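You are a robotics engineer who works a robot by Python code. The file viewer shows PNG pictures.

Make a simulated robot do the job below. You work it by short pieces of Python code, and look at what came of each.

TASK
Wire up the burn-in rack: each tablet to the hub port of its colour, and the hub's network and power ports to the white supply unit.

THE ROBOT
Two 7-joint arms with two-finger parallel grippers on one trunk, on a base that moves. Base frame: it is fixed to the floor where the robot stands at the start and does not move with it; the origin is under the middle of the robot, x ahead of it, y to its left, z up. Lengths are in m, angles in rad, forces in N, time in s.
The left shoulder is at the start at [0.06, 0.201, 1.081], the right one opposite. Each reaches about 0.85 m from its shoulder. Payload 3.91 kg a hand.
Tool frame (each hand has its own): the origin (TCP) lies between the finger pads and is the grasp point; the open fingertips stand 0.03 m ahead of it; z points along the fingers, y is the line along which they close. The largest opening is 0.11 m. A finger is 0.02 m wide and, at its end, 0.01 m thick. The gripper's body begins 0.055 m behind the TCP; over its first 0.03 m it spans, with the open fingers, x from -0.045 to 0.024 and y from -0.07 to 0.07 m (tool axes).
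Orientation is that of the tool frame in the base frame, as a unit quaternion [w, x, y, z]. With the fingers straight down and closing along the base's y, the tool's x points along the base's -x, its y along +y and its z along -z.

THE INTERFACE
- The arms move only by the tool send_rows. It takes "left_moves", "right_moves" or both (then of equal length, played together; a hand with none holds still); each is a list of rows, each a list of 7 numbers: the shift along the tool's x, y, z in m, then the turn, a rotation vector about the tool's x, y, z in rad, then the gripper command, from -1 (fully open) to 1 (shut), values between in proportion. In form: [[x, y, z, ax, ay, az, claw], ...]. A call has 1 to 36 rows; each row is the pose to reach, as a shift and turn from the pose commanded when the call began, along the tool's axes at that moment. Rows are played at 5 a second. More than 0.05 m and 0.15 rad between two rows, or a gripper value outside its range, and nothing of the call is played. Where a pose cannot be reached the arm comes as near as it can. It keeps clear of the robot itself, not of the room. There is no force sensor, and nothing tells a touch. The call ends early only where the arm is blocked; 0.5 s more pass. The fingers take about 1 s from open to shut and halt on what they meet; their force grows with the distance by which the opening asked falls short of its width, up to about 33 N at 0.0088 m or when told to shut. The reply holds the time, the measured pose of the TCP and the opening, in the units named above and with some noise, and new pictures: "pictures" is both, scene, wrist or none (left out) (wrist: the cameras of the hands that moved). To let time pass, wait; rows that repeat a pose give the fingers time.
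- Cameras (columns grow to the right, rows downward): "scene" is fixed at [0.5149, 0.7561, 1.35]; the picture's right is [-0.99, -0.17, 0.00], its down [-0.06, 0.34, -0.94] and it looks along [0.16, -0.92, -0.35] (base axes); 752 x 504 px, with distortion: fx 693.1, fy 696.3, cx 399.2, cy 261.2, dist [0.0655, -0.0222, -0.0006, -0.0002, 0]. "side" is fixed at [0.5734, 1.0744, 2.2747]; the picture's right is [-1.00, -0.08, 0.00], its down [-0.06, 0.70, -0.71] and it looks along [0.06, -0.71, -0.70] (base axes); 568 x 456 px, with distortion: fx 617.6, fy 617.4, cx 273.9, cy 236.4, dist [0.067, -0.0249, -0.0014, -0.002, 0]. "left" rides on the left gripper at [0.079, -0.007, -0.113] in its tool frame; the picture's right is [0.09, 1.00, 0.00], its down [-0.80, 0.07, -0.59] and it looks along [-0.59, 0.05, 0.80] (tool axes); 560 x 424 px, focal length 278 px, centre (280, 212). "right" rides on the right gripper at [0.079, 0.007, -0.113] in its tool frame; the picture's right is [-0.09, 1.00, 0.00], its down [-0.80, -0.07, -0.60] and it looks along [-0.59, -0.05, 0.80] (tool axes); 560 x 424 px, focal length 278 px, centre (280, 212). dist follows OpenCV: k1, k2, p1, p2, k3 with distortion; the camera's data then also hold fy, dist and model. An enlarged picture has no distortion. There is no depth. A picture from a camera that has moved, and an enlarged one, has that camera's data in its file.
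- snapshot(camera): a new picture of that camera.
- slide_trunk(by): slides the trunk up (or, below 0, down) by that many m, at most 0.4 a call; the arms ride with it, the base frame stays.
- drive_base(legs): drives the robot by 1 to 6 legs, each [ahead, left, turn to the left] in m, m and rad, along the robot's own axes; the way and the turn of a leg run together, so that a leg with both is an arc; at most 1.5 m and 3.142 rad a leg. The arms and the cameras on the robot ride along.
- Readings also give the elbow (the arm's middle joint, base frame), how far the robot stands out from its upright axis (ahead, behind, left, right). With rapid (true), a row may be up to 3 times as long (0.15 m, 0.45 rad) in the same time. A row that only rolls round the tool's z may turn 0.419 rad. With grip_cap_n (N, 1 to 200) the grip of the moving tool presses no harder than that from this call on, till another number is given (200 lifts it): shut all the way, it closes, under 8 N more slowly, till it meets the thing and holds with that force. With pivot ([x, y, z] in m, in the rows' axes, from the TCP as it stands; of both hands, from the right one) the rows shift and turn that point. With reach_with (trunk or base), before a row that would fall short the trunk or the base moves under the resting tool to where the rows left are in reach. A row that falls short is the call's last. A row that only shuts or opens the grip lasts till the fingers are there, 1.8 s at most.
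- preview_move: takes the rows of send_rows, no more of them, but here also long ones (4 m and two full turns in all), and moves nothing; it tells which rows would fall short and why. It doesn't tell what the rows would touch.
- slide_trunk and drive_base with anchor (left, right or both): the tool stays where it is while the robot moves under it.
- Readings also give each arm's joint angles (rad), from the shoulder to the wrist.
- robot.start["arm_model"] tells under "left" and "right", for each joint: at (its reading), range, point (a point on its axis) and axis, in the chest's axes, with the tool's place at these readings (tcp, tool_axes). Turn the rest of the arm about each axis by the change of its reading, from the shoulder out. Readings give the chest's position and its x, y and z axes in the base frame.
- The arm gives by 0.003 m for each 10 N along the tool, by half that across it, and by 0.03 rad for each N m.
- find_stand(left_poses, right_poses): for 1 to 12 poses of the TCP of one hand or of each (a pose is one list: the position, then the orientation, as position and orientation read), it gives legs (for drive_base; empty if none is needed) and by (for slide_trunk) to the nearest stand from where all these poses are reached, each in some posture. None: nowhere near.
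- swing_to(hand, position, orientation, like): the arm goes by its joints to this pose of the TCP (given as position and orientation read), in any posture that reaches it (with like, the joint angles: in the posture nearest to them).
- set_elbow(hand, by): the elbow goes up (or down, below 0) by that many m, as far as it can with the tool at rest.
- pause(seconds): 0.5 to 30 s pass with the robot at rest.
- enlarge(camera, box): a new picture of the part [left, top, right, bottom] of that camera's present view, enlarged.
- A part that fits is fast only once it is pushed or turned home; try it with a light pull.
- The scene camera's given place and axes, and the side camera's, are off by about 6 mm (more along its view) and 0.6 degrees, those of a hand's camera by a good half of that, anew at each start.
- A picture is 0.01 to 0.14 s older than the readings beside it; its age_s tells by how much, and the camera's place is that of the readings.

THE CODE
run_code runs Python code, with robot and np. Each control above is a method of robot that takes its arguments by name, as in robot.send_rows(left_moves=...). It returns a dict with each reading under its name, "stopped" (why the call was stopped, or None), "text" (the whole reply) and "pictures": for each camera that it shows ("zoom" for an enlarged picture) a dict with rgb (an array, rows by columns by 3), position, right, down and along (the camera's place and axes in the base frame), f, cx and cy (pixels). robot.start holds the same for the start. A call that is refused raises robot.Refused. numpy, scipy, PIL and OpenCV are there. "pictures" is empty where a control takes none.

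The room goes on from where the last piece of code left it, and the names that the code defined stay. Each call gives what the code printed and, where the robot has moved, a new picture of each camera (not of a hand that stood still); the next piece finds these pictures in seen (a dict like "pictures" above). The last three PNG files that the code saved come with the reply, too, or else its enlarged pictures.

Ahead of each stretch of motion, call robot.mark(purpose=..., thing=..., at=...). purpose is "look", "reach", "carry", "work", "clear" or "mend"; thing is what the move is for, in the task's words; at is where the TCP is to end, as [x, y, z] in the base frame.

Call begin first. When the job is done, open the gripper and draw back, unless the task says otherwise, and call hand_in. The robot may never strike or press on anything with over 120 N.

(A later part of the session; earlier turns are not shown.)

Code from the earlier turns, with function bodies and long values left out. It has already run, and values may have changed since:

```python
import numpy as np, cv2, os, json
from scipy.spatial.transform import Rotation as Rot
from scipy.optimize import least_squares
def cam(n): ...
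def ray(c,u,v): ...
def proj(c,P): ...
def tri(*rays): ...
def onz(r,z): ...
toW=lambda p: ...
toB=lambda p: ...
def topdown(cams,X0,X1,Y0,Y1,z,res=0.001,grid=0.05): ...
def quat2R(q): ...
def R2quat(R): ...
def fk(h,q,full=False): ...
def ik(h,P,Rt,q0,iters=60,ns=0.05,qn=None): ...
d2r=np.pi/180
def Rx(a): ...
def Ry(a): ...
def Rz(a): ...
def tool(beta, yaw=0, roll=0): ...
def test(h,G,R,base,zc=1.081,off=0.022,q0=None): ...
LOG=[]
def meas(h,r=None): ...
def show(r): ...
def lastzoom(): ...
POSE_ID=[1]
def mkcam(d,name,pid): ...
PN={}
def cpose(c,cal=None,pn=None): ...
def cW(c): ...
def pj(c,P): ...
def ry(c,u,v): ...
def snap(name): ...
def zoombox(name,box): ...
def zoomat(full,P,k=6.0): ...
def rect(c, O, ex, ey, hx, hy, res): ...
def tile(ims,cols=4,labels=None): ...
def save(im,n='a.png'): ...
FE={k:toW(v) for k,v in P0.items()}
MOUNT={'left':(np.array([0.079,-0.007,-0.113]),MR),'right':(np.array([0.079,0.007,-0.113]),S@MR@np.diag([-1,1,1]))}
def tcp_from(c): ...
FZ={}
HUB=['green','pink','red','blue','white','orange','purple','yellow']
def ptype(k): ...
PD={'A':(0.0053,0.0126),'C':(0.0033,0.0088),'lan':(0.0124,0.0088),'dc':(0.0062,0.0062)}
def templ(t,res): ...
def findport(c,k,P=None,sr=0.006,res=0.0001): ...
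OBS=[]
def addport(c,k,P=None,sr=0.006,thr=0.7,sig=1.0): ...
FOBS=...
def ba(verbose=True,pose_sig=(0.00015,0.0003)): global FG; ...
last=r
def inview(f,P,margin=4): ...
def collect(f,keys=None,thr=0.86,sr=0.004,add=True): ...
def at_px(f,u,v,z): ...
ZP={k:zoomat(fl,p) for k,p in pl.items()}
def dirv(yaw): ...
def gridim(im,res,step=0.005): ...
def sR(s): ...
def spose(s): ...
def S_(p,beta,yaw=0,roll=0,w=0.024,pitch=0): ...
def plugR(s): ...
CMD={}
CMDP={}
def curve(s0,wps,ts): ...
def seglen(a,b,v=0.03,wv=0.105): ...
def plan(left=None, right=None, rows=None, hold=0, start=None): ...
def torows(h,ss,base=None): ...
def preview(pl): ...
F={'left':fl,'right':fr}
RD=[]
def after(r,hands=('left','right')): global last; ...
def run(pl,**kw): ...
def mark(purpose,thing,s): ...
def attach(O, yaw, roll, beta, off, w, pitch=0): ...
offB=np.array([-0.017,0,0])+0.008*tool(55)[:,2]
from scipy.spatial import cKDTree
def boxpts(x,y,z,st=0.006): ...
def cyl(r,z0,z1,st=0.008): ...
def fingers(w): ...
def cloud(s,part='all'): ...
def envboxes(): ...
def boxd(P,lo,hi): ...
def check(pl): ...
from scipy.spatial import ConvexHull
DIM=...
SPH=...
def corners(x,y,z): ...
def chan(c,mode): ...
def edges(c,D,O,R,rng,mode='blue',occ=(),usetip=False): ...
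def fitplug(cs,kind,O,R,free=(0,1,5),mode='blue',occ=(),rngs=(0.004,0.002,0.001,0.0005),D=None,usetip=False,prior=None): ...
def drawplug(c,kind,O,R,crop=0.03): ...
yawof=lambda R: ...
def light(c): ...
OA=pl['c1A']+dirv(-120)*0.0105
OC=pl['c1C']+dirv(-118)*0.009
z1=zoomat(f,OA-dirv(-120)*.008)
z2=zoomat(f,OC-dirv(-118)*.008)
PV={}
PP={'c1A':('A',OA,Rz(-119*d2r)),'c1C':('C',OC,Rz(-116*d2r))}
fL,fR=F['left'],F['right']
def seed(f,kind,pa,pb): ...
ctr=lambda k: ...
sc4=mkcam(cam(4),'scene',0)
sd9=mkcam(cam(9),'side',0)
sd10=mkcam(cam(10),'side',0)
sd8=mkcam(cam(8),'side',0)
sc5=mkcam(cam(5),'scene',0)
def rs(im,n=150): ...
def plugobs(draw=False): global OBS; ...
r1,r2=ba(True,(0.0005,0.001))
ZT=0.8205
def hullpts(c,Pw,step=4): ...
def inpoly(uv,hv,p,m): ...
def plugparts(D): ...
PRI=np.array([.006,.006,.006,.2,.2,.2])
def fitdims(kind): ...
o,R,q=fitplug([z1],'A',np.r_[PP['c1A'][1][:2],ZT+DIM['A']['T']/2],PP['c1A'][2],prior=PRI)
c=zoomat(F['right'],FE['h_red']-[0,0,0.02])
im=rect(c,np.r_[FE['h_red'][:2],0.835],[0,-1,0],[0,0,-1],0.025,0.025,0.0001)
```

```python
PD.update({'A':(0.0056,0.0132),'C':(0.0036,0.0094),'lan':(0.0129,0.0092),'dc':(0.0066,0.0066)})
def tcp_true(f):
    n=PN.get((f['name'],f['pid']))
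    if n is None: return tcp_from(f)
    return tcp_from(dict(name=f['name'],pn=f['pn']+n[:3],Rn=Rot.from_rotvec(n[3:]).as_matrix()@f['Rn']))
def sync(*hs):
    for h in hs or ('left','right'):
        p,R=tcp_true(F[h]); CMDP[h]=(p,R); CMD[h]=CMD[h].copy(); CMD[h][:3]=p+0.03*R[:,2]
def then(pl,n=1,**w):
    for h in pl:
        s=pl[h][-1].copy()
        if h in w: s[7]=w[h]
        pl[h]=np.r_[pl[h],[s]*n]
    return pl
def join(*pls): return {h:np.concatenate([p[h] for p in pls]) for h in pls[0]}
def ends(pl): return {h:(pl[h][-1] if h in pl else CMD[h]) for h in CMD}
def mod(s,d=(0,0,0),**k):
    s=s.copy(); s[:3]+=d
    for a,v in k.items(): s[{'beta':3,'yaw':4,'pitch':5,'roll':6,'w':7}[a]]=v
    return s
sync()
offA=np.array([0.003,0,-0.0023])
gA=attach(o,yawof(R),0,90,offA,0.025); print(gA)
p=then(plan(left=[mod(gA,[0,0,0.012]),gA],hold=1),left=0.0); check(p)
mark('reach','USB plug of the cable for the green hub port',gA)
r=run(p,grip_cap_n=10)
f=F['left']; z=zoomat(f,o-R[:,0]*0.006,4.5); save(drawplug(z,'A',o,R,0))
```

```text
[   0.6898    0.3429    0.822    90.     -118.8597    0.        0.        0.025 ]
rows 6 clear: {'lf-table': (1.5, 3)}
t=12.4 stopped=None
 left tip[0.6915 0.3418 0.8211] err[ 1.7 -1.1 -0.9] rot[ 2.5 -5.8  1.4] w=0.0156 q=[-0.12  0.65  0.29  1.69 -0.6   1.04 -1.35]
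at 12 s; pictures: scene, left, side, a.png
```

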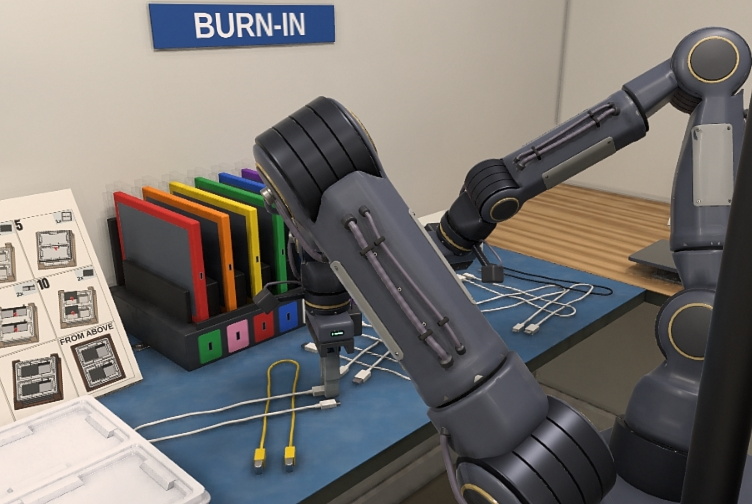

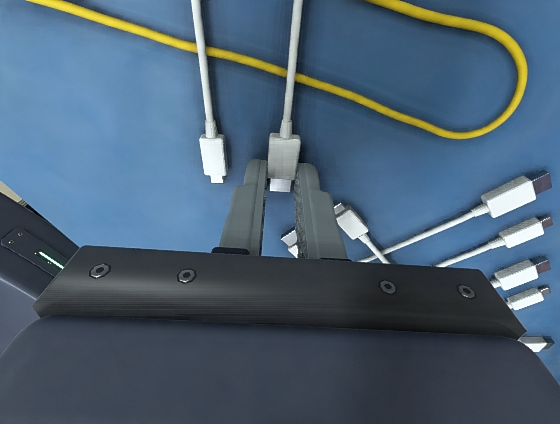

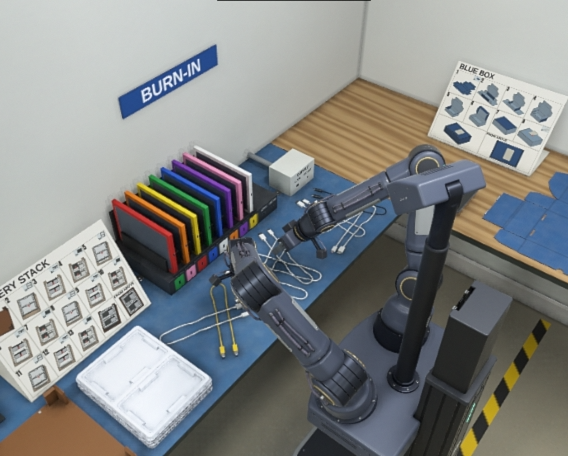

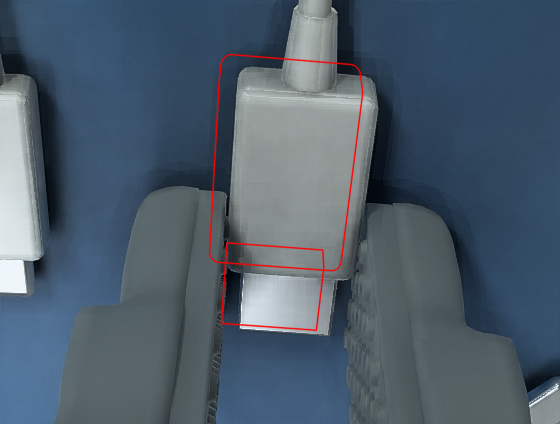

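```python
print(fL['pn'],z1['pn'],z2['pn'],Rot.from_matrix(z1['Rn']@fL['Rn'].T).as_rotvec())
f2=snap('left'); print(F['left']['pn'],z['pn'],f2['pn'],Rot.from_matrix(f2['Rn']@F['left']['Rn'].T).as_rotvec())
print(toW(seen['left']['position']))
for h,pn,Rn,pm,Rm,pc,Rc in RD:
    p,R_=tcp_from(dict(name=h,pn=pn,Rn=Rn)); print(h,'cam',p,'read-cam',np.round((pm-p)*1000,1),np.round(Rot.from_matrix(Rm@R_.T).as_rotvec()*1000,1),'cam-cmd',np.round((p-pc)*1000,1))
print(LOG[-2]);print(LOG[-1])
```

```text
[0.7205 0.4175 1.0113] [0.7205 0.4175 1.0113] [0.7205 0.4175 1.0113] [0. 0. 0.]
[0.7226 0.4141 0.9645] [0.7226 0.4141 0.9645] [0.7226 0.4141 0.9645] [0. 0. 0.]
[0.7226 0.4141 0.9645]
left cam [0.6866 0.3453 0.8986] read-cam [0.4 0.8 0.6] [-0.1 -1.3  2.4] cam-cmd [-2.3  0.5  1.1]
right cam [0.6844 0.1669 0.9375] read-cam [-0.2 -1.4 -0.9] [-1.8 -1.4  0.6] cam-cmd [-0.9  0.1 -1.3]
left cam [0.6913 0.3418 0.8511] read-cam [-0.9  1.1  1.4] [-0.9  1.7  0.9] cam-cmd [ 1.5 -1.2 -0.9]
right cam [0.6845 0.1669 0.9375] read-cam [-0.2 -1.4 -1. ] [-1.7 -1.4  0.5] cam-cmd [0.2 0.4 0.4]
time_s: 10.1
left_position: [0.7631, -0.097, 0.8992]
left_orientation: [0.0, 0.974, 0.226, -0.002]
left_grip_width: 0.0262
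left_joint angles: [-0.12, 0.571, 0.332, 1.644, -0.541, 1.164, -1.41]
left_elbow: [0.6804, 0.1765, 1.2271]
right_position: [0.6599, -0.2452, 0.9366]
right_orientation: [0.308, 0.301, 0.903, -0.007]
right_grip_width: 0.0245
right_joint angles: [-0.089, 0.283, 0.408, 2.07, -1.086, 0.571, 1.276]
right_elbow: [0.2835, -0.2563, 1.2621]
left joints allow a turn about the tool's z of: [1.745, -5.585]
right joints allow a turn about the tool's z of: [1.745, -4.363]
trunk travel left (down, up): [-0.395, 0.195]
robot x, y, heading: [0.3223, 0.0826, -0.587]
stands out: [0.525, 0.287, 0.351, 0.379]
chest position: [0.3253, 0.0797, 0.9535]
chest axes: [[0.8308, -0.5565, -0.0017], [0.5565, 0.8308, 0.0001], [0.0014, -0.001, 1.0]]
time_s: 12.4
left_position: [0.7642, -0.1016, 0.8525]
left_orientation: [0.001, 0.972, 0.236, 0.002]
left_grip_width: 0.0156
left_joint angles: [-0.117, 0.648, 0.291, 1.689, -0.595, 1.042, -1.351]
left_elbow: [0.6926, 0.1602, 1.2166]
right_position: [0.6599, -0.2452, 0.9365]
right_orientation: [0.308, 0.301, 0.903, -0.007]
right_grip_width: 0.0245
right_joint angles: [-0.089, 0.283, 0.408, 2.07, -1.086, 0.571, 1.276]
right_elbow: [0.2835, -0.2563, 1.2621]
left joints allow a turn about the tool's z of: [1.92, -5.585]
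trunk travel left (down, up): [-0.395, 0.195]
robot x, y, heading: [0.3223, 0.0826, -0.587]
stands out: [0.528, 0.287, 0.342, 0.379]
chest position: [0.3254, 0.0797, 0.9535]
chest axes: [[0.8308, -0.5565, -0.0018], [0.5565, 0.8308, 0.0001], [0.0015, -0.0011, 1.0]]
at 12 s; pictures: none, as the robot has not moved
```

```python
def fitplug0(*a,**k): 
    k.setdefault('prior',PRI); return _fit(*a,**k)
_fit=fitplug; fitplug=fitplug0
PP['c4C']=seed(fR,'C',(170,179),(170,188)); PP['c3C']=seed(fR,'C',(268,155),(276,164))
PV['c3C']=PV['c3C'][1:]
del PV['c1A']; c1Aobs=[o for o in OBS if o[1]=='c1A']
f=F['left']
for k in ['c1C','c2A','c2C','c3A','c3C']: PV[k].append(zoomat(f,ctr(k)))
for k in ['c3C','c4C']: FE[k]=ctr(k)
plugobs(True); r1,r2=ba(True,(0.001,0.002))
print({k:round(float(FE[k][2]-DIM[PP[k][0]]['T']/2),4) for k in PV}); print({k:np.round(v*1000,2) for k,v in PN.items()})
print([(o[0]['name'],o[1],np.round(e,1)) for o,e in zip(OBS,r1) if abs(e).max()>2])
p_,R_=tcp_from(z); o2,R2,q=fitplug([z],'A',o,R,free=(0,1,5),occ=[fingers(.0156)[fingers(.0156)[:,1]*s>0]@R_.T+p_ for s in(-1,1)])
print('in hand',R_.T@(o2-p_),Rot.from_matrix(R_.T@R2).as_euler('xyz',degrees=True),q)
```

```text
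left [-0.01 -1.38  3.4   0.33 -4.28  1.88] sd [0.35 0.58 0.57 3.1  2.02 1.3 ] rms 0.15
right [-3.77  0.75  2.68  2.53 -8.54  3.03] sd [0.3  0.51 0.56 2.57 1.69 1.16] rms 0.49
scene [-4.14 -1.35  7.39 -0.64 -0.21 -4.59] sd [2.46 2.8  2.   2.22 1.98 2.22] rms 0.29
side [-1.05  0.71  1.96  4.16 -4.07  0.06] sd [4.61 4.56 3.7  2.24 2.29 2.08] rms 0.16
FG [ 9.8212  0.6277 29.8401] finger rms 0.48 pose noise [0.37 0.7  0.34 0.49 0.55 0.69]
h_green [0.8882 0.4147 0.8492] sd [0.8  0.65 0.99]
h_yellow [0.8869 0.0651 0.8492] sd [0.82 0.74 0.99]
h_lan [0.8868 0.0102 0.847 ] sd [0.87 0.77 1.01]
h_dc [ 0.8866 -0.0367  0.8472] sd [0.9  0.83 1.01]
s_lan [ 0.8877 -0.1809  0.8478] sd [1.1  1.1  1.05]
s_dc [ 0.8874 -0.2409  0.8479] sd [1.19 1.22 1.07]
t_red [0.8944 0.4144 0.9641] sd [0.86 0.69 0.96]
t_white [0.8931 0.065  0.9641] sd [1.   0.89 0.96]
{'c1C': 0.82, 'c2A': 0.8199, 'c2C': 0.8198, 'c3A': 0.8205, 'c3C': 0.8203, 'c5C': 0.8204, 'c6A': 0.8195, 'c4A': 0.8196, 'c4C': 0.82}
{('left', 1): array([ 0.09,  0.02,  0.11,  0.12, -0.28, -0.34]), ('right', 1): array([ 0.19,  0.23,  0.32, -0.96, -0.87, -1.48]), ('right', 2): array([-0.06,  0.07, -0.14, -0.14,  0.31,  0.06]), ('right', 3): array([ 0.14, -1.08, -0.58, -0.35,  0.73,  0.65]), ('left', 2): array([-0.58, -0.55,  0.18, -0.75,  0.55, -0.7 ]), ('left', 3): array([ 0.56,  0.02, -0.3 ,  0.04, -0.61,  0.14]), ('left', 4): array([-0.49,  1.38,  0.44,  0.15,  0.06,  0.29])}
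[]
in hand [ 0.0028 -0.0012  0.0269] [ 179.7779    0.2892 -179.9254] (100, 0.28)
at 12 s; pictures: a.png
```

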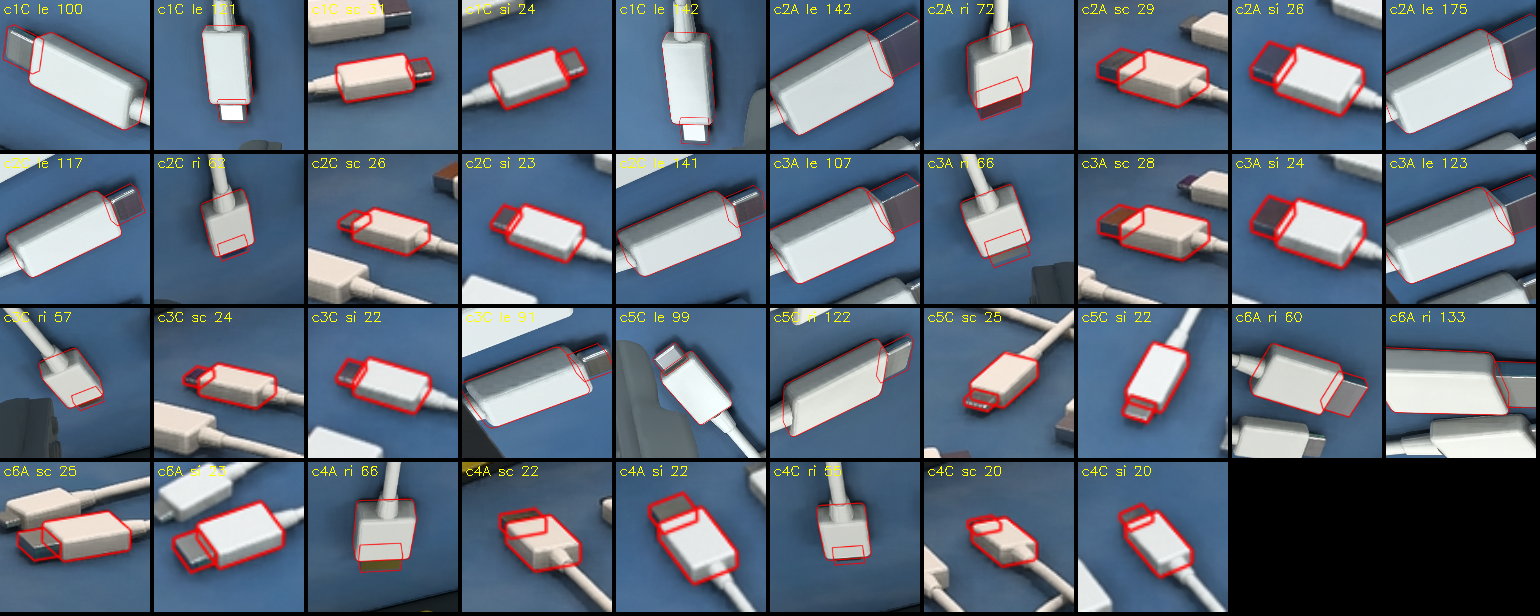

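```python
ZT=0.820
def best(h):
    p,R=tcp_true(F[h])
    if (h,F[h]['pid']) in PN: return p,R
    pm,Rm=meas(h); return (p+pm)/2,Rot.from_matrix([R,Rm]).mean().as_matrix()
def sync(*hs,g=0.5):
    for h in hs or ('left','right'):
        p,R=best(h); pc,Rc=CMDP[h]
        p=pc+g*(p-pc); R=Rot.from_rotvec(g*Rot.from_matrix(R@Rc.T).as_rotvec()).as_matrix()@Rc
        CMDP[h]=(p,R); CMD[h]=CMD[h].copy(); CMD[h][:3]=p+0.03*R[:,2]
def toolcam(c):
    # the same picture, with the tool frame as its world
    pm,Rm=MOUNT[c['name']]; d=dict(c); d['pn']=pm; d['Rn']=Rm; d['pid']=-1; return d
def focc(w): 
    P=fingers(w); return [P[P[:,1]*s>0] for s in(-1,1)]
sync('left',g=0.6)
HO=np.array([0.775,0.37,ZT+0.06])
hoA=attach(HO,0,-60,90,[0.0028,0,-0.0023],0.0)
hoB=attach(HO,0,30,55,offB,0.024)
preB=mod(hoB,-0.03*sR(hoB)[:,2])
p=plan(left=[(0.16,mod(CMD['left'],[0.002,0,0.03],yaw=-112)),(1.0,hoA)],right=[(0.45,CMD['right']),(1.0,preB)])
check({h:np.array([mod(s,w=max(s[7],.016)) for s in ss]) for h,ss in p.items()}); print(preview(p)['text'])
mark('carry','USB plug of the cable for the green hub port',hoA)
r=run(p)
zr=zoomat(F['right'],HO,4.5); zl=zoomat(F['left'],HO,4.5)
Rp=plugR(hoA); save(tile([drawplug(zl,'A',HO,Rp,0),drawplug(zr,'A',HO,Rp,0)],2))
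```

```text
rows 27 clear: {'lb-tabs': (22.2, 15), 'lb-board': (11.2, 17), 'lf-table': (5.4, 0), 'lf-rf': (14.2, 26)}
every row is in reach
t=18.9 stopped=None
 left tip[0.7774 0.3663 0.8789] err[-0.4 -1.7  0. ] rot[ 3.   2.3 -4.8] w=0.0156 q=[ 0.33  0.78  0.24  1.34  0.55  1.22 -0.4 ]
 right tip[0.7458 0.361  0.8976] err[ 0.4 -0.   2. ] rot[-2.4 -6.2 -5.3] w=0.0245 q=[-0.38  0.67  0.35  1.79 -1.43  0.43  1.92]
at 19 s; pictures: scene, right, left, side, a.png
```

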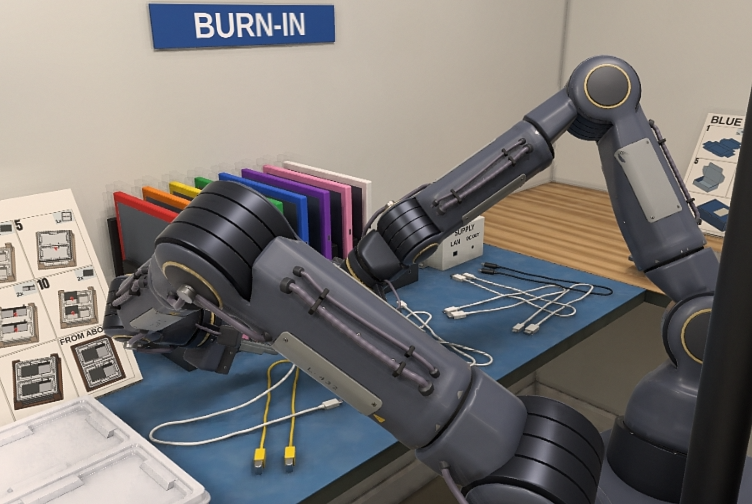

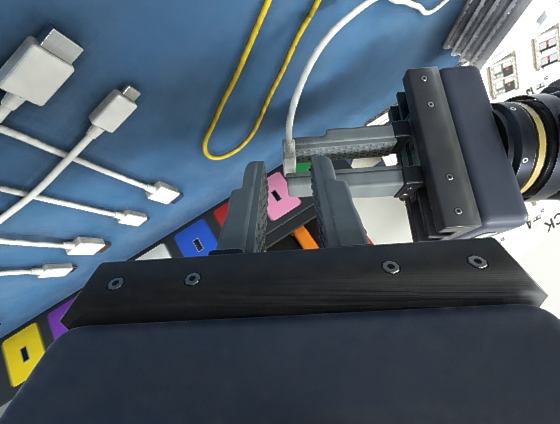

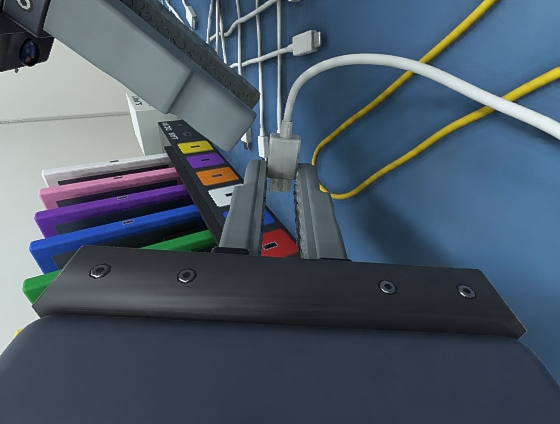

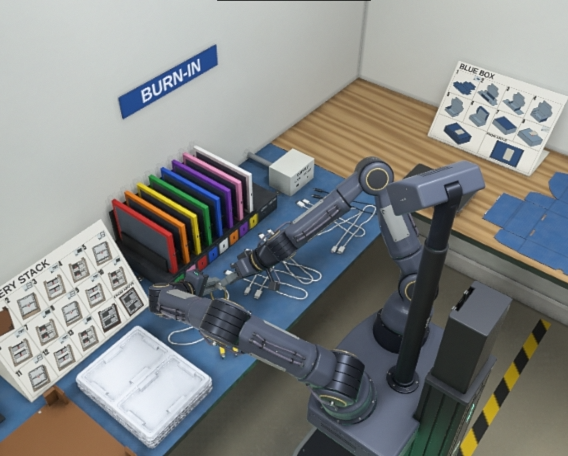

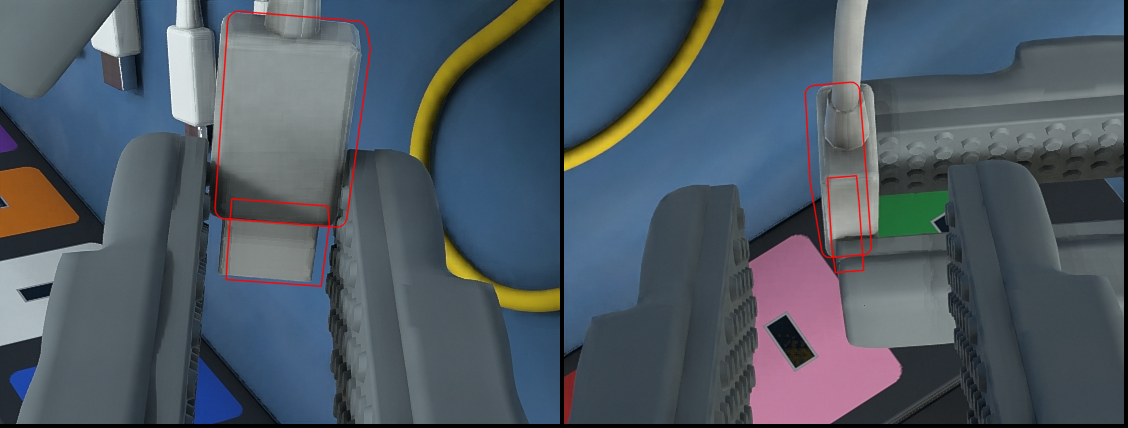

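```python
for h in('left','right'): print(collect(F[h],None,0.78))
r1,r2=ba(True,(0.0008,0.001)); print({k:np.round(v*1000,2) for k,v in PN.items() if k[1]==POSE_ID[0]})
print([(o[0]['name'],o[1],o[0]['pid'],np.round(e,1)) for o,e in zip(OBS,r1) if abs(e).max()>2])
RAin=tool(90).T   # plug frame in the picker's tool frame
oA,RA,q=fitplug([toolcam(zl)],'A',[0.0028,0,0.0277],RAin,free=(0,1,5),occ=focc(.0156),rngs=(.002,.001,.0005)); print(oA,Rot.from_matrix(RAin.T@RA).as_rotvec(degrees=True),q)
p_,R_=tcp_true(F['left']); Ow=p_+R_@oA; Rw=R_@RA; print(Ow,Rot.from_matrix(Rw).as_euler('ZYX',degrees=True))
o3,R3,q=fitplug([zl,zr],'A',Ow,Rw,free=range(6),mode='red',rngs=(.001,.0005),occ=[P@R_.T+p_ for P in focc(.0156)][:0]); print(o3,Rot.from_matrix(R3).as_euler('ZYX',degrees=True),q)
save(tile([drawplug(zl,'A',Ow,Rw,0),drawplug(zr,'A',Ow,Rw,0)],2))
```

```text
[('h_red', 0.97, (-1.3, 0.21)), ('h_purple', 0.96, (-1.07, 0.27)), ('h_yellow', 0.95, (-0.94, 0.28)), ('h_lan', 0.82, (-0.87, 0.43)), ('t_blue', 0.88, (-1.31, 0.2)), ('t_purple', 0.96, (-1.3, 0.18)), ('t_pink', 0.92, (-1.28, 0.19)), ('t_white', 0.93, (-1.16, 0.15))]
[('h_pink', 0.99, (1.7, 0.72)), ('h_blue', 0.85, (1.74, 0.65))]
left [ 0.01 -1.06  2.83  0.7  -4.45  2.04] sd [0.21 0.38 0.47 1.62 1.14 1.02] rms 0.17
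right [-3.75  0.91  2.21  1.99 -8.64  2.76] sd [0.21 0.42 0.48 1.84 1.18 0.83] rms 0.5
scene [-4.13 -0.64  7.88  0.32 -0.24 -3.96] sd [2.02 2.14 1.72 1.64 1.59 1.57] rms 0.28
side [-0.27  1.84  2.75  4.83 -4.46  0.36] sd [3.9  3.95 3.3  1.92 1.92 1.59] rms 0.16
FG [ 9.833   0.6839 29.4693] finger rms 0.53 pose noise [0.38 0.71 0.27 0.18 0.21 0.4 ]
h_green [0.8878 0.4148 0.8501] sd [0.56 0.44 0.62]
h_yellow [0.8866 0.0655 0.8501] sd [0.59 0.55 0.62]
h_lan [0.8865 0.0106 0.8479] sd [0.63 0.58 0.64]
h_dc [ 0.8863 -0.0363  0.848 ] sd [0.66 0.63 0.65]
s_lan [ 0.8873 -0.1804  0.8487] sd [0.81 0.87 0.7 ]
s_dc [ 0.8871 -0.2402  0.8488] sd [0.89 0.95 0.72]
t_red [0.8939 0.4146 0.9649] sd [0.61 0.49 0.61]
t_white [0.8927 0.0653 0.9648] sd [0.68 0.69 0.61]
{('left', 5): array([ 0.01,  0.74,  0.17,  0.01, -0.02, -0.01]), ('right', 5): array([ 0.01, -1.11, -0.23, -0.27,  0.1 , -0.43])}
[]
[ 0.0015 -0.      0.0277] [ 0.     -0.     -0.4676] (71, 0.35)
[0.7758 0.369  0.8802] [ -0.5118  -0.2752 -59.8249]
[0.7756 0.3691 0.8803] [ -1.817    0.5738 -59.6273] (110, 0.17)
at 19 s; pictures: a.png
```

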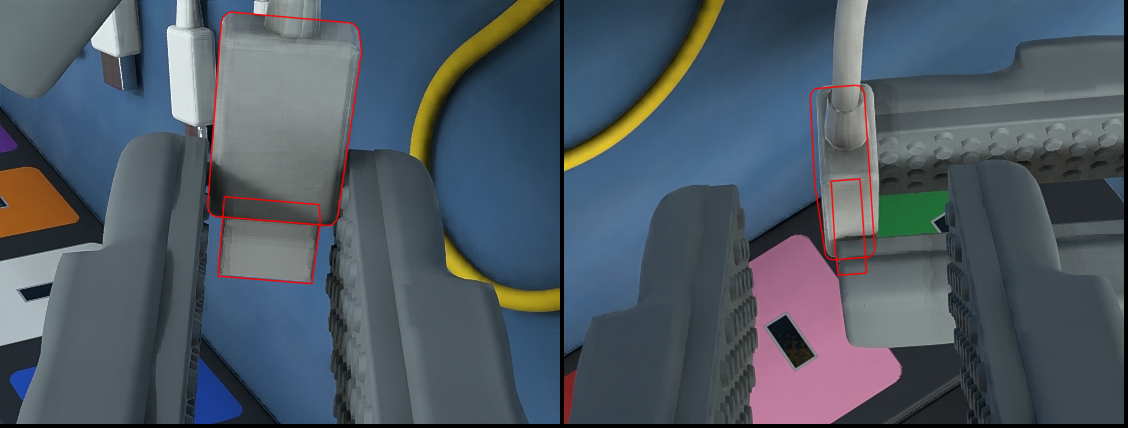

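```python
sync('right',g=1.0); sync('left',g=0.7)
e=Rot.from_matrix(R3).as_euler('ZYX',degrees=True)
hoB=attach(o3,-1.2,30.2,55,offB,0.022)
p=then(plan(right=[hoB],rows=5,hold=1),right=0.0)
mark('reach','USB plug of the cable for the green hub port',hoB)
r=run(p,grip_cap_n=25)
zr=zoomat(F['right'],o3,4.5); zl=zoomat(F['left'],o3-[0.006,0,0],4.0)
save(tile([drawplug(zl,'A',o3,R3,0),drawplug(zr,'A',o3,R3,0)],2))
```

```text
t=21.9 stopped=None
 right tip[0.7614 0.3741 0.875 ] err[-1.9  1.4  0.3] rot[2.4 0.7 2.5] w=0.0069 q=[-0.4   0.76  0.3   1.73 -1.5   0.41  1.99]
at 22 s; pictures: scene, right, side, a.png
```

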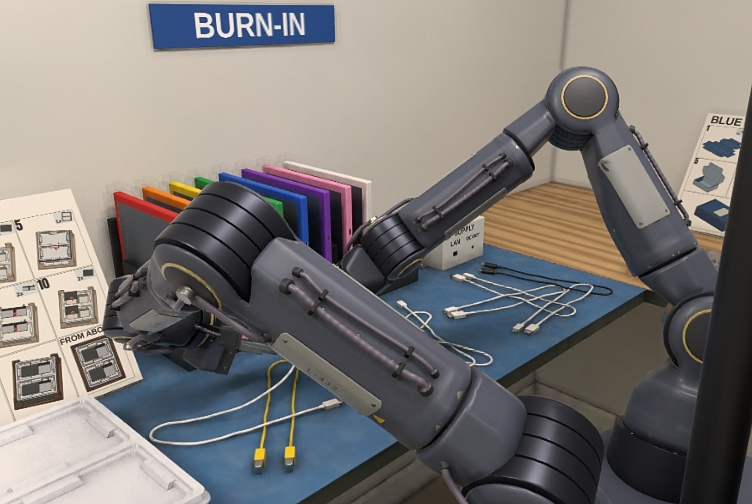

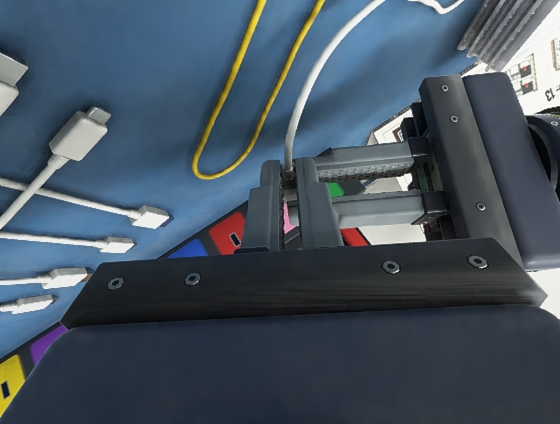

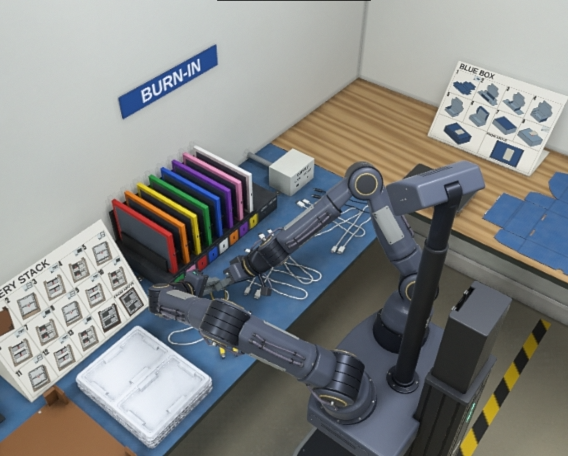

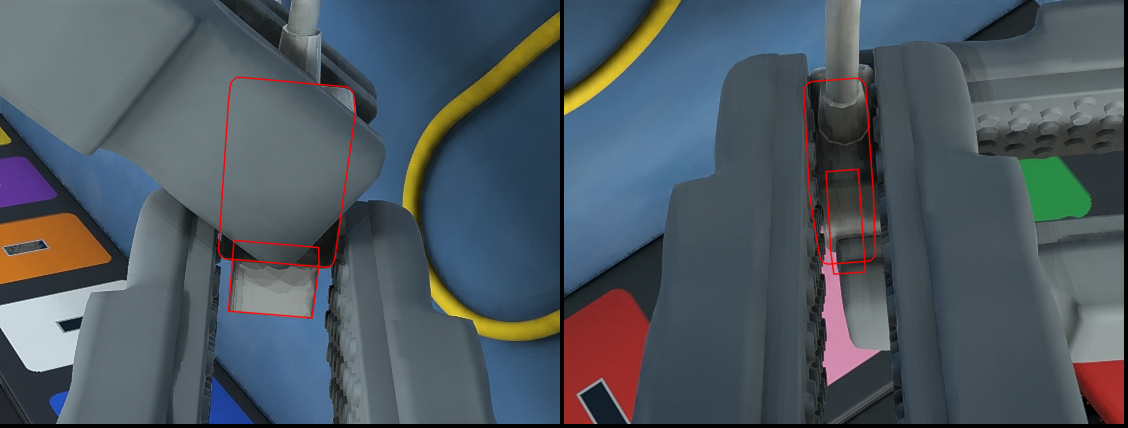

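```python
print(collect(F['right'],['h_'+k for k in HUB],0.78))
PN[('left',POSE_ID[0])]=PN[('left',5)]
ba(False,(0.0008,0.001)); print(PN.get(('right',POSE_ID[0])))
p_,R_=tcp_true(F['right']); oB=R_.T@(o3-p_); RB=R_.T@R3@Rx(np.pi/2)
print('in hand',oB,Rot.from_matrix(tool(55)@RB).as_euler('ZYX',degrees=True),'nominal',tool(55).T@(-offB)+[0,0,.03])
offN=-(tool(55)@(np.array([oB[0],0,oB[2]])-[0,0,.03])); print(offN)
sync('right',g=0.7)
YH=-0.2
def preins(k,off,gap=0.005,beta=55,roll=0,pitch=0,yaw=None):
    l=DIM[ptype(k)]['l']; return attach(FE[k]-dirv(YH)*(l+gap),YH if yaw is None else yaw,roll,beta,off,0.0,pitch)
pi_=preins('h_green',offN)
a0=mod(CMD['left'],w=0.028); a1=mod(a0,-0.03*sR(a0)[:,2]+[0.004,0,0]); a2=S_([0.775,0.51,0.915],90,32,-55,0.028)
p0={'left':np.array([a0]),'right':np.array([CMD['right']])}
p=plan(left=[(0.3,a1),(1.0,a2)],right=[(0.25,CMD['right']),(0.75,mod(pi_,[-0.025,-0.004,0.008],roll=4)),(1.0,pi_)],start=ends(p0),hold=1)
check(p); print(preview(p)['text'])
```

```text
[('h_red', 0.98, (0.87, -1.52))]
[ 0.0003 -0.0006  0.001  -0.0001 -0.0004 -0.0003]
in hand [-0.0147 -0.0013  0.0334] [-0.9266  0.1042  0.0473] nominal [-0.0139  0.      0.0318]
[-0.014  -0.     -0.0057]
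rows 10 clear: {'rf-hub': (19.8, 8), 'rf-tabs': (25.9, 8), 'rf-table': (18.4, 8), 'lf-rb': (0.6, 5), 'lf-rf': (7.2, 0)}
every row is in reach
at 22 s; pictures: scene, side, 177_zoom.png, 178_zoom.png, 179_zoom.png
```

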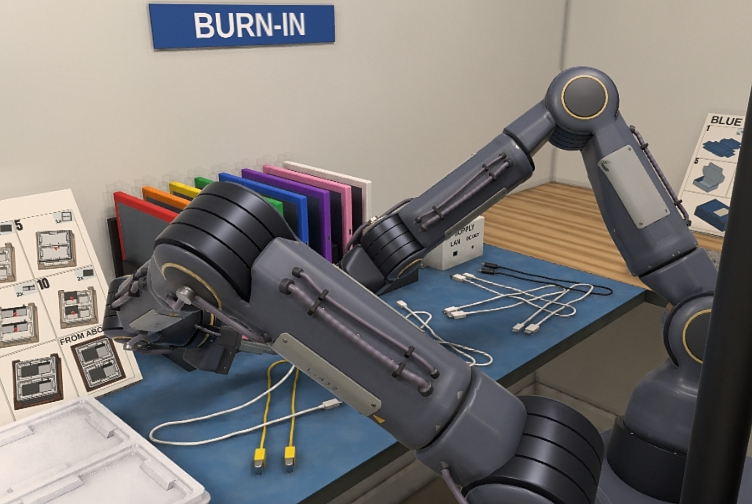

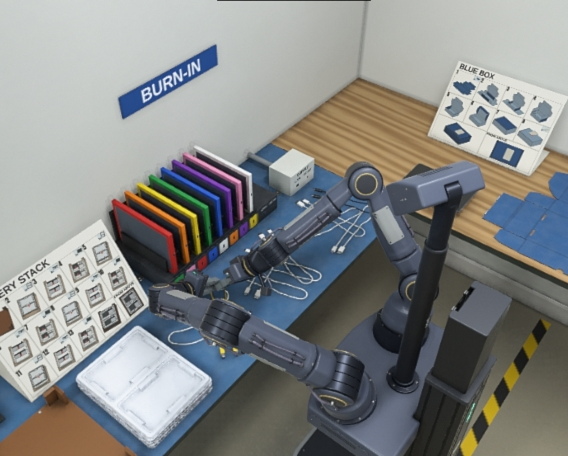

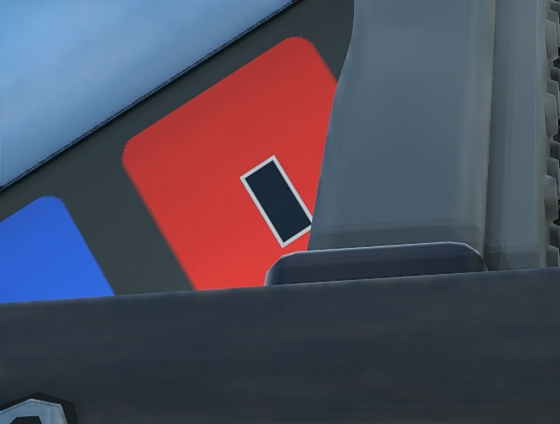

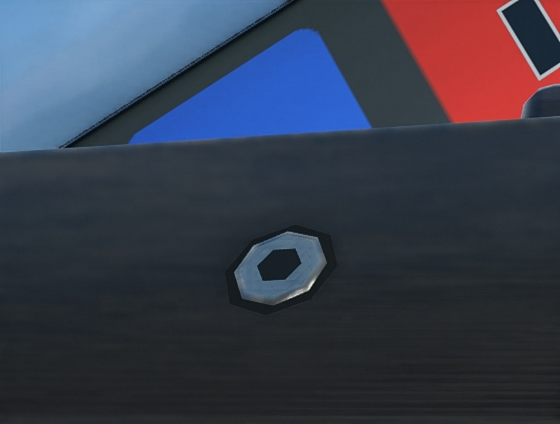

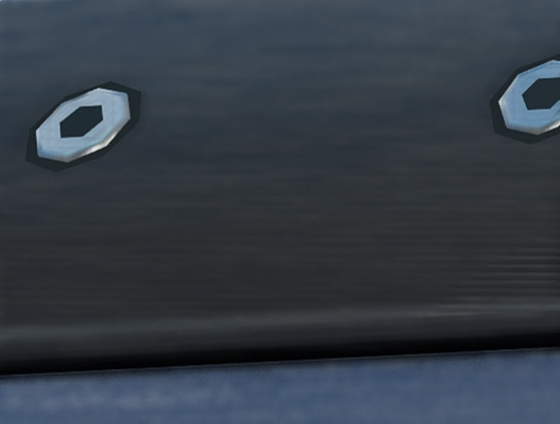

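```python
def check(pl,lim=None,quiet=False):
    n=len(next(iter(pl.values()))); res={}
    def upd(k,d,i):
        if d<res.get(k,(9,0))[0]: res[k]=(d,i)
    for i in range(n):
        s={h:(pl[h][i] if h in pl else CMD[h]) for h in('left','right')}
        s={h:mod(v,w=v[7] if v[7]>0 else last[h+'_grip_width']) for h,v in s.items()}
        C={(h,pt):cloud(s[h],pt) for h in s for pt in('body','fingers')}
        for h in pl:
            for pt in('body','fingers'):
                for k,(lo,hi) in envboxes().items(): upd(h[0]+pt[0]+'-'+k,boxd(C[h,pt],lo,hi),i)
        for a in('body','fingers'):
            T=cKDTree(C['left',a])
            for b in('body','fingers'): upd('l%s-r%s'%(a[0],b[0]),T.query(C['right',b],distance_upper_bound=0.06)[0].min(),i)
    if not quiet: print('rows',n,'clear:',{k:(round(float(v[0])*1000,1),v[1]) for k,v in res.items() if v[0]<0.03})
    bad={k:v for k,v in res.items() if v[0]<(0.0 if k in('lf-rf','lf-table','rf-table','lf-hub','rf-hub','lf-tabs','rf-tabs','lf-supply','rf-supply') else 0.010)-(lim or 0)}
    assert not bad,bad
a2=S_([0.765,0.53,0.925],90,30,-55,0.028)
p=plan(left=[(0.25,a1),(0.75,a2)],right=[(0.33,CMD['right']),(0.8,mod(pi_,[-0.025,-0.006,0.008],roll=6)),(1.0,pi_)],start=ends(p0),hold=1)
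check(p)
mark('carry','USB plug to the green hub port',pi_)
r=run(join(p0,p))
zr=zoomat(F['right'],FE['h_green'],6); zl=zoomat(F['left'],FE['h_green'],6)
def plug_in(h,o=None,R=None):
    p_,R_=tcp_true(F[h]); return p_+R_@o,R_@R
oB0=np.array([oB[0],0,oB[2]]); RB0=tool(55).T@Rx(np.pi/2)
Ow,Rw=plug_in('right',oB0,RB0)
save(tile([drawplug(zl,'A',Ow,Rw,0),drawplug(zr,'A',Ow,Rw,0)],2))
```

```text
rows 13 clear: {'rf-hub': (19.8, 11), 'rf-tabs': (25.9, 11), 'rf-table': (18.4, 11), 'lf-rf': (6.8, 0)}
t=25.1 stopped=None
 left tip[0.7646 0.5299 0.9221] err[-0.4 -0.1 -2.9] rot[-3.2 -2.4  3. ] w=0.0286 q=[ 0.56  0.43  0.14  1.54  0.68  1.08 -0.31]
 right tip[0.8606 0.4166 0.8428] err[ 0.8  1.6 -1.3] rot[3.6 0.  1.1] w=0.0069 q=[-0.56  1.22  0.34  0.94 -1.19  1.01  1.22]
at 25 s; pictures: scene, right, left, side, a.png
```

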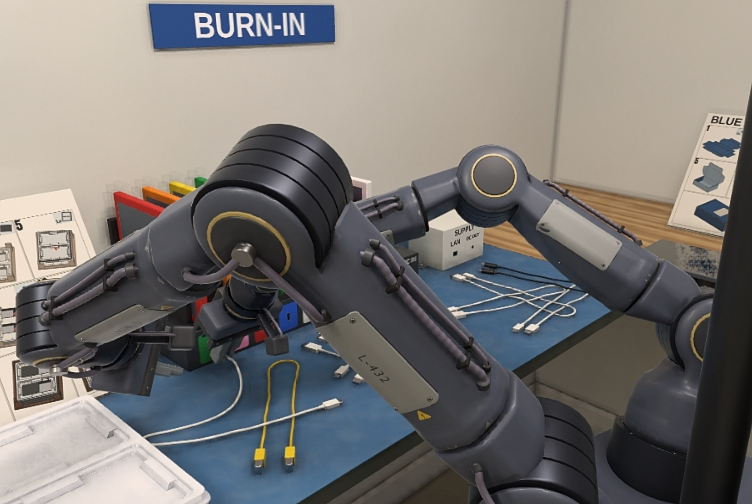

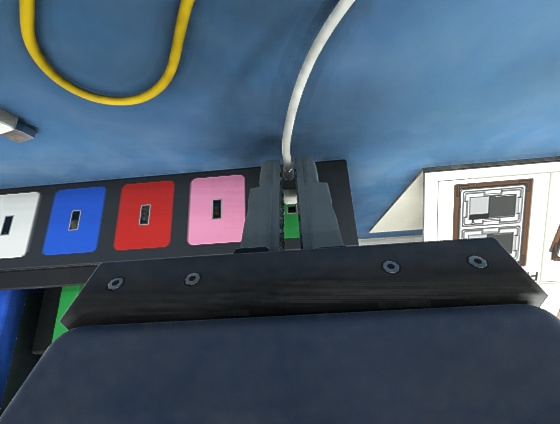

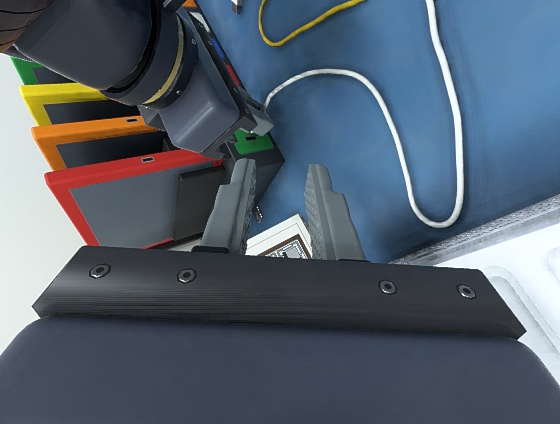

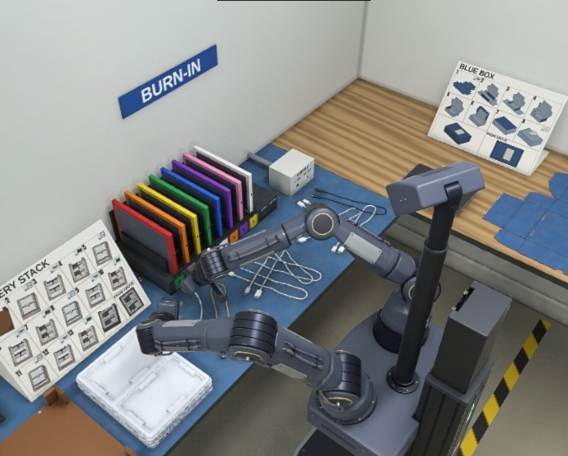

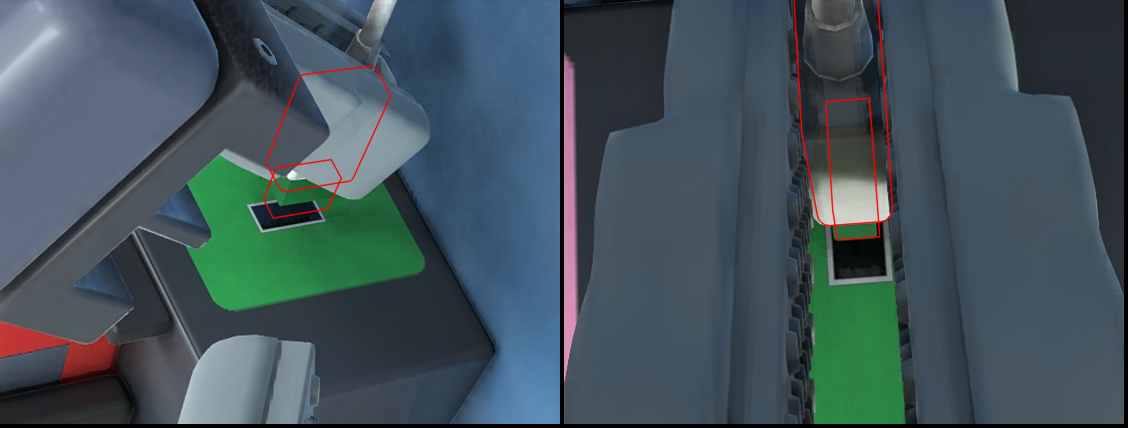

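```python
print(collect(F['right'],['h_'+k for k in HUB[1:]],0.78)); print(collect(F['left'],['h_green','t_red'],0.7))
r1,r2=ba(True,(0.0008,0.001)); print({k:np.round(v*1000,2) for k,v in PN.items() if k[1]==POSE_ID[0]})
Ow,Rw=plug_in('right',oB0,RB0); tipw=Ow+Rw[:,0]*DIM['A']['l']
print('tip-port',(tipw-FE['h_green'])*1000,Rot.from_matrix(Rw@Rx(-np.pi/2)).as_euler('ZYX',degrees=True))
def drawport(im,c,k,col=(0,255,255),sc=1,o=(0,0)):
    w,h=PD[ptype(k)]; P=FE[k]+np.array([[0,a*w/2,b*h/2] for a,b in((-1,-1),(1,-1),(1,1),(-1,1))])
    cv2.polylines(im,[np.round(((pj(c,P)-o)*sc-.5)*16).astype(np.int32)],True,col,1,cv2.LINE_AA,4); return im
def closeup(c,P,half,n=420,kind=None,O=None,R=None,port=None,gain=1.0):
    u,v=pj(c,P); k=half*c['f']/np.linalg.norm(P-c['pn']); sc=n/(2*k); o=np.array([u-k,v-k])
    M=np.array([[sc,0,-o[0]*sc+.5*sc-.5],[0,sc,-o[1]*sc+.5*sc-.5]]); im=cv2.warpAffine(c['rgb'],M,(n,n),flags=cv2.INTER_CUBIC)
    if gain!=1: im=(255*(im/255.)**(1/gain)).astype(np.uint8)
    if kind:
        for i,Q in enumerate(plugparts(DIM[kind])[:2]):
            uv=(pj(c,Q@R.T+O)-o)*sc-.5
            if i==0: cv2.polylines(im,[np.round(uv[ConvexHull(uv).vertices]*16).astype(np.int32)],True,(255,0,0),1,cv2.LINE_AA,4)
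            else:
                for a in uv: cv2.circle(im,tuple(np.round(a*16).astype(int)),32,(255,0,255),-1,cv2.LINE_AA,4)
    if port: drawport(im,c,port,sc=sc,o=o)
    return im
save(tile([closeup(zl,tipw,0.016,500,'A',Ow,Rw,'h_green',1.4),closeup(zr,tipw,0.012,500,'A',Ow,Rw,'h_green',1.4)],2))
```

```text
[('h_pink', 0.98, (1.32, 0.95)), ('h_red', 0.92, (1.22, 0.93)), ('h_blue', 0.86, (1.17, 0.84)), ('h_white', 0.98, (1.01, 0.73))]
[('h_green', 0.87, (0.33, -1.25)), ('t_red', 0.93, (0.54, -1.47))]
left [ 0.01 -1.07  2.81  0.74 -4.43  1.82] sd [0.2  0.37 0.44 1.53 1.12 0.99] rms 0.19
right [-3.82  0.86  2.28  1.86 -8.21  2.3 ] sd [0.19 0.41 0.44 1.76 1.07 0.76] rms 0.48
scene [-4.46 -0.59  7.7   0.19 -0.22 -4.42] sd [1.95 2.09 1.6  1.6  1.54 1.51] rms 0.29
side [-0.8   1.94  2.45  4.77 -4.32 -0.16] sd [3.82 3.92 3.15 1.9  1.87 1.56] rms 0.16
FG [ 9.8344  0.6873 29.5157] finger rms 0.56 pose noise [0.35 0.72 0.59 0.18 0.28 0.35]
h_green [0.8877 0.4151 0.8499] sd [0.5  0.35 0.5 ]
h_yellow [0.8867 0.0658 0.8498] sd [0.54 0.51 0.5 ]
h_lan [0.8866 0.0108 0.8477] sd [0.59 0.54 0.53]
h_dc [ 0.8864 -0.036   0.8478] sd [0.62 0.59 0.54]
s_lan [ 0.8875 -0.1802  0.8485] sd [0.78 0.81 0.6 ]
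s_dc [ 0.8873 -0.24    0.8486] sd [0.85 0.89 0.62]
t_red [0.8939 0.415  0.9646] sd [0.53 0.39 0.5 ]
t_white [0.8929 0.0656 0.9646] sd [0.64 0.65 0.51]
{('left', 7): array([-0.27,  0.02,  1.25, -0.08, -0.46, -0.08]), ('right', 7): array([ 0.05, -1.09, -0.88, -0.44,  0.22,  0.14])}
tip-port [-4.077   0.2725 -2.2264] [-0.1305  0.0139  0.1798]
at 25 s; pictures: a.png
```

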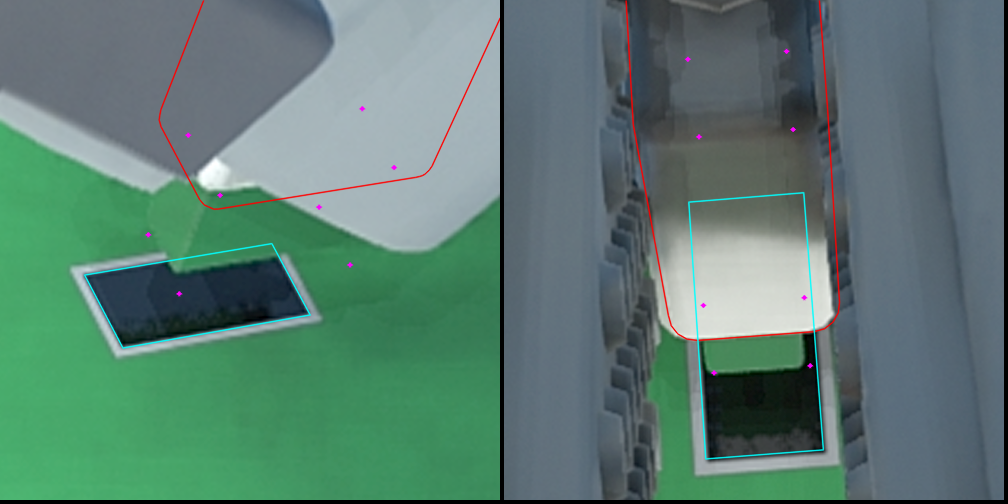

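```python
def cu2px(c,P,half,n,xy):
    u,v=pj(c,P); k=half*c['f']/np.linalg.norm(P-c['pn']); return np.array([u-k,v-k])+(np.array(xy)+.5)/(n/(2*k))
T_=[]
for a,b in [((173,273),(300,368)),((146,213),(202,374))]:
    P,e=tri(ry(zl,*cu2px(zl,tipw,0.016,500,a)),ry(zr,*cu2px(zr,tipw,0.012,500,b))); print((P-FE['h_green'])*1000,np.array(e)*1000); T_.append(P)
tipm=np.mean(T_,0)-[0,0,0.006]; print('tip-port',(tipm-FE['h_green'])*1000)
p_,R_=tcp_true(F['right']); print('in hand',R_.T@(tipm-Rw[:,0]*0.009-p_),oB0)
save(np.zeros((8,8,3),np.uint8))
```

```text
[-5.7965  2.2298  4.5417] [0.0301 0.0301]
[-5.8376 -2.2694  4.3724] [0.0715 0.0715]
tip-port [-5.817  -0.0198 -1.543 ]
in hand [-0.0137 -0.0003  0.0318] [-0.0147  0.      0.0334]
at 25 s; pictures: a.png
```

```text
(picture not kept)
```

```python
def nudge(h,ds,ws=None,rot=None,**kw):
    p0,R0=CMDP[h]; rows=[]; w0=CMD[h][7]
    for i,d in enumerate(ds):
        w=w0 if ws is None else ws[i]
        rows.append([*map(float,R0.T@np.array(d)),0,0,0,float(np.clip(1-w/0.055,-1,1))])
    r=robot.send_rows(**{h+'_moves':rows},**kw); LOG.append(r['text'])
    if r['stopped']: print(r['text'])
    CMDP[h]=(p0+ds[-1],R0); CMD[h]=mod(CMD[h],ds[-1],w=w); after(r,[h]); return r
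def locate(h,keys=None,thr=0.78,verbose=False):
    # pose of this view from the known ports
    f=F[h]; n0=len(OBS); got=collect(f,keys,thr); key=(h,f['pid']); ob=[o for o in OBS if (o[0]['name'],o[0]['pid'])==key and o[1] in FE]
    if verbose: print(got)
    if not ob: print('no ports seen by',h); return None
    def res(x):
        PN[key]=x; return np.r_[np.concatenate([(pj(o[0],FE[o[1]])-o[2])/0.8/o[3] for o in ob]),x[:3]/0.0009,x[3:]/0.001]
    s=least_squares(res,np.zeros(6),x_scale=0.001,loss='soft_l1',f_scale=3); PN[key]=s.x
    sd=np.sqrt(np.diag(np.linalg.inv(s.jac.T@s.jac)))
    print('locate',h,len(ob),'ports; corr',np.round(s.x*1000,2),'sd',np.round(sd[:3]*1000,2),'res',np.round(abs(s.fun[:-6]).max(),1)); return s.x
def nopic(): save(np.zeros((4,4,3),np.uint8))
sync('right',g=0.8)
oB0=np.array([-0.0137,-0.0003,0.0318])
d=FE['h_green']-tipm; lat=np.array([0,d[1],d[2]]); ax=dirv(YH)
ds=[lat+ax*x for x in (0.002,0.0035,0.005,0.007,0.0095,0.012,0.0145,d[0]+0.009+0.002,d[0]+0.009+0.0025)]
mark('work','USB plug into the green hub port',mod(CMD['right'],ds[-1]))
r=nudge('right',ds)
locate('right',['h_'+k for k in HUB[1:5]]); PN[('left',POSE_ID[0])]=PN[('left',7)]
Ow,Rw=plug_in('right',oB0,RB0); print('front-port',(Ow-FE['h_green'])*1000)
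zr=zoomat(F['right'],FE['h_green'],6); zl=zoomat(F['left'],FE['h_green'],6)
save(tile([closeup(zl,FE['h_green'],0.02,420,'A',Ow,Rw,'h_green',1.4),closeup(zr,FE['h_green']-[0.008,0,0],0.018,420,'A',Ow,Rw,'h_green',1.4)],2))
```

```text
t=27.0 stopped=None
 right tip[0.8746 0.4169 0.8437] err[-3.2  1.6 -0.3] rot[-1.7  9.5 -2.1] w=0.0069 q=[-0.55  1.26  0.35  0.84 -1.17  1.04  1.14]
locate right 3 ports; corr [-0.04 -1.32  0.32 -0.12 -0.06 -0.19] sd [0.33 0.23 0.23] res 0.3
front-port [-0.8159  0.0933  0.3859]
at 27 s; pictures: scene, right, side, a.png
```

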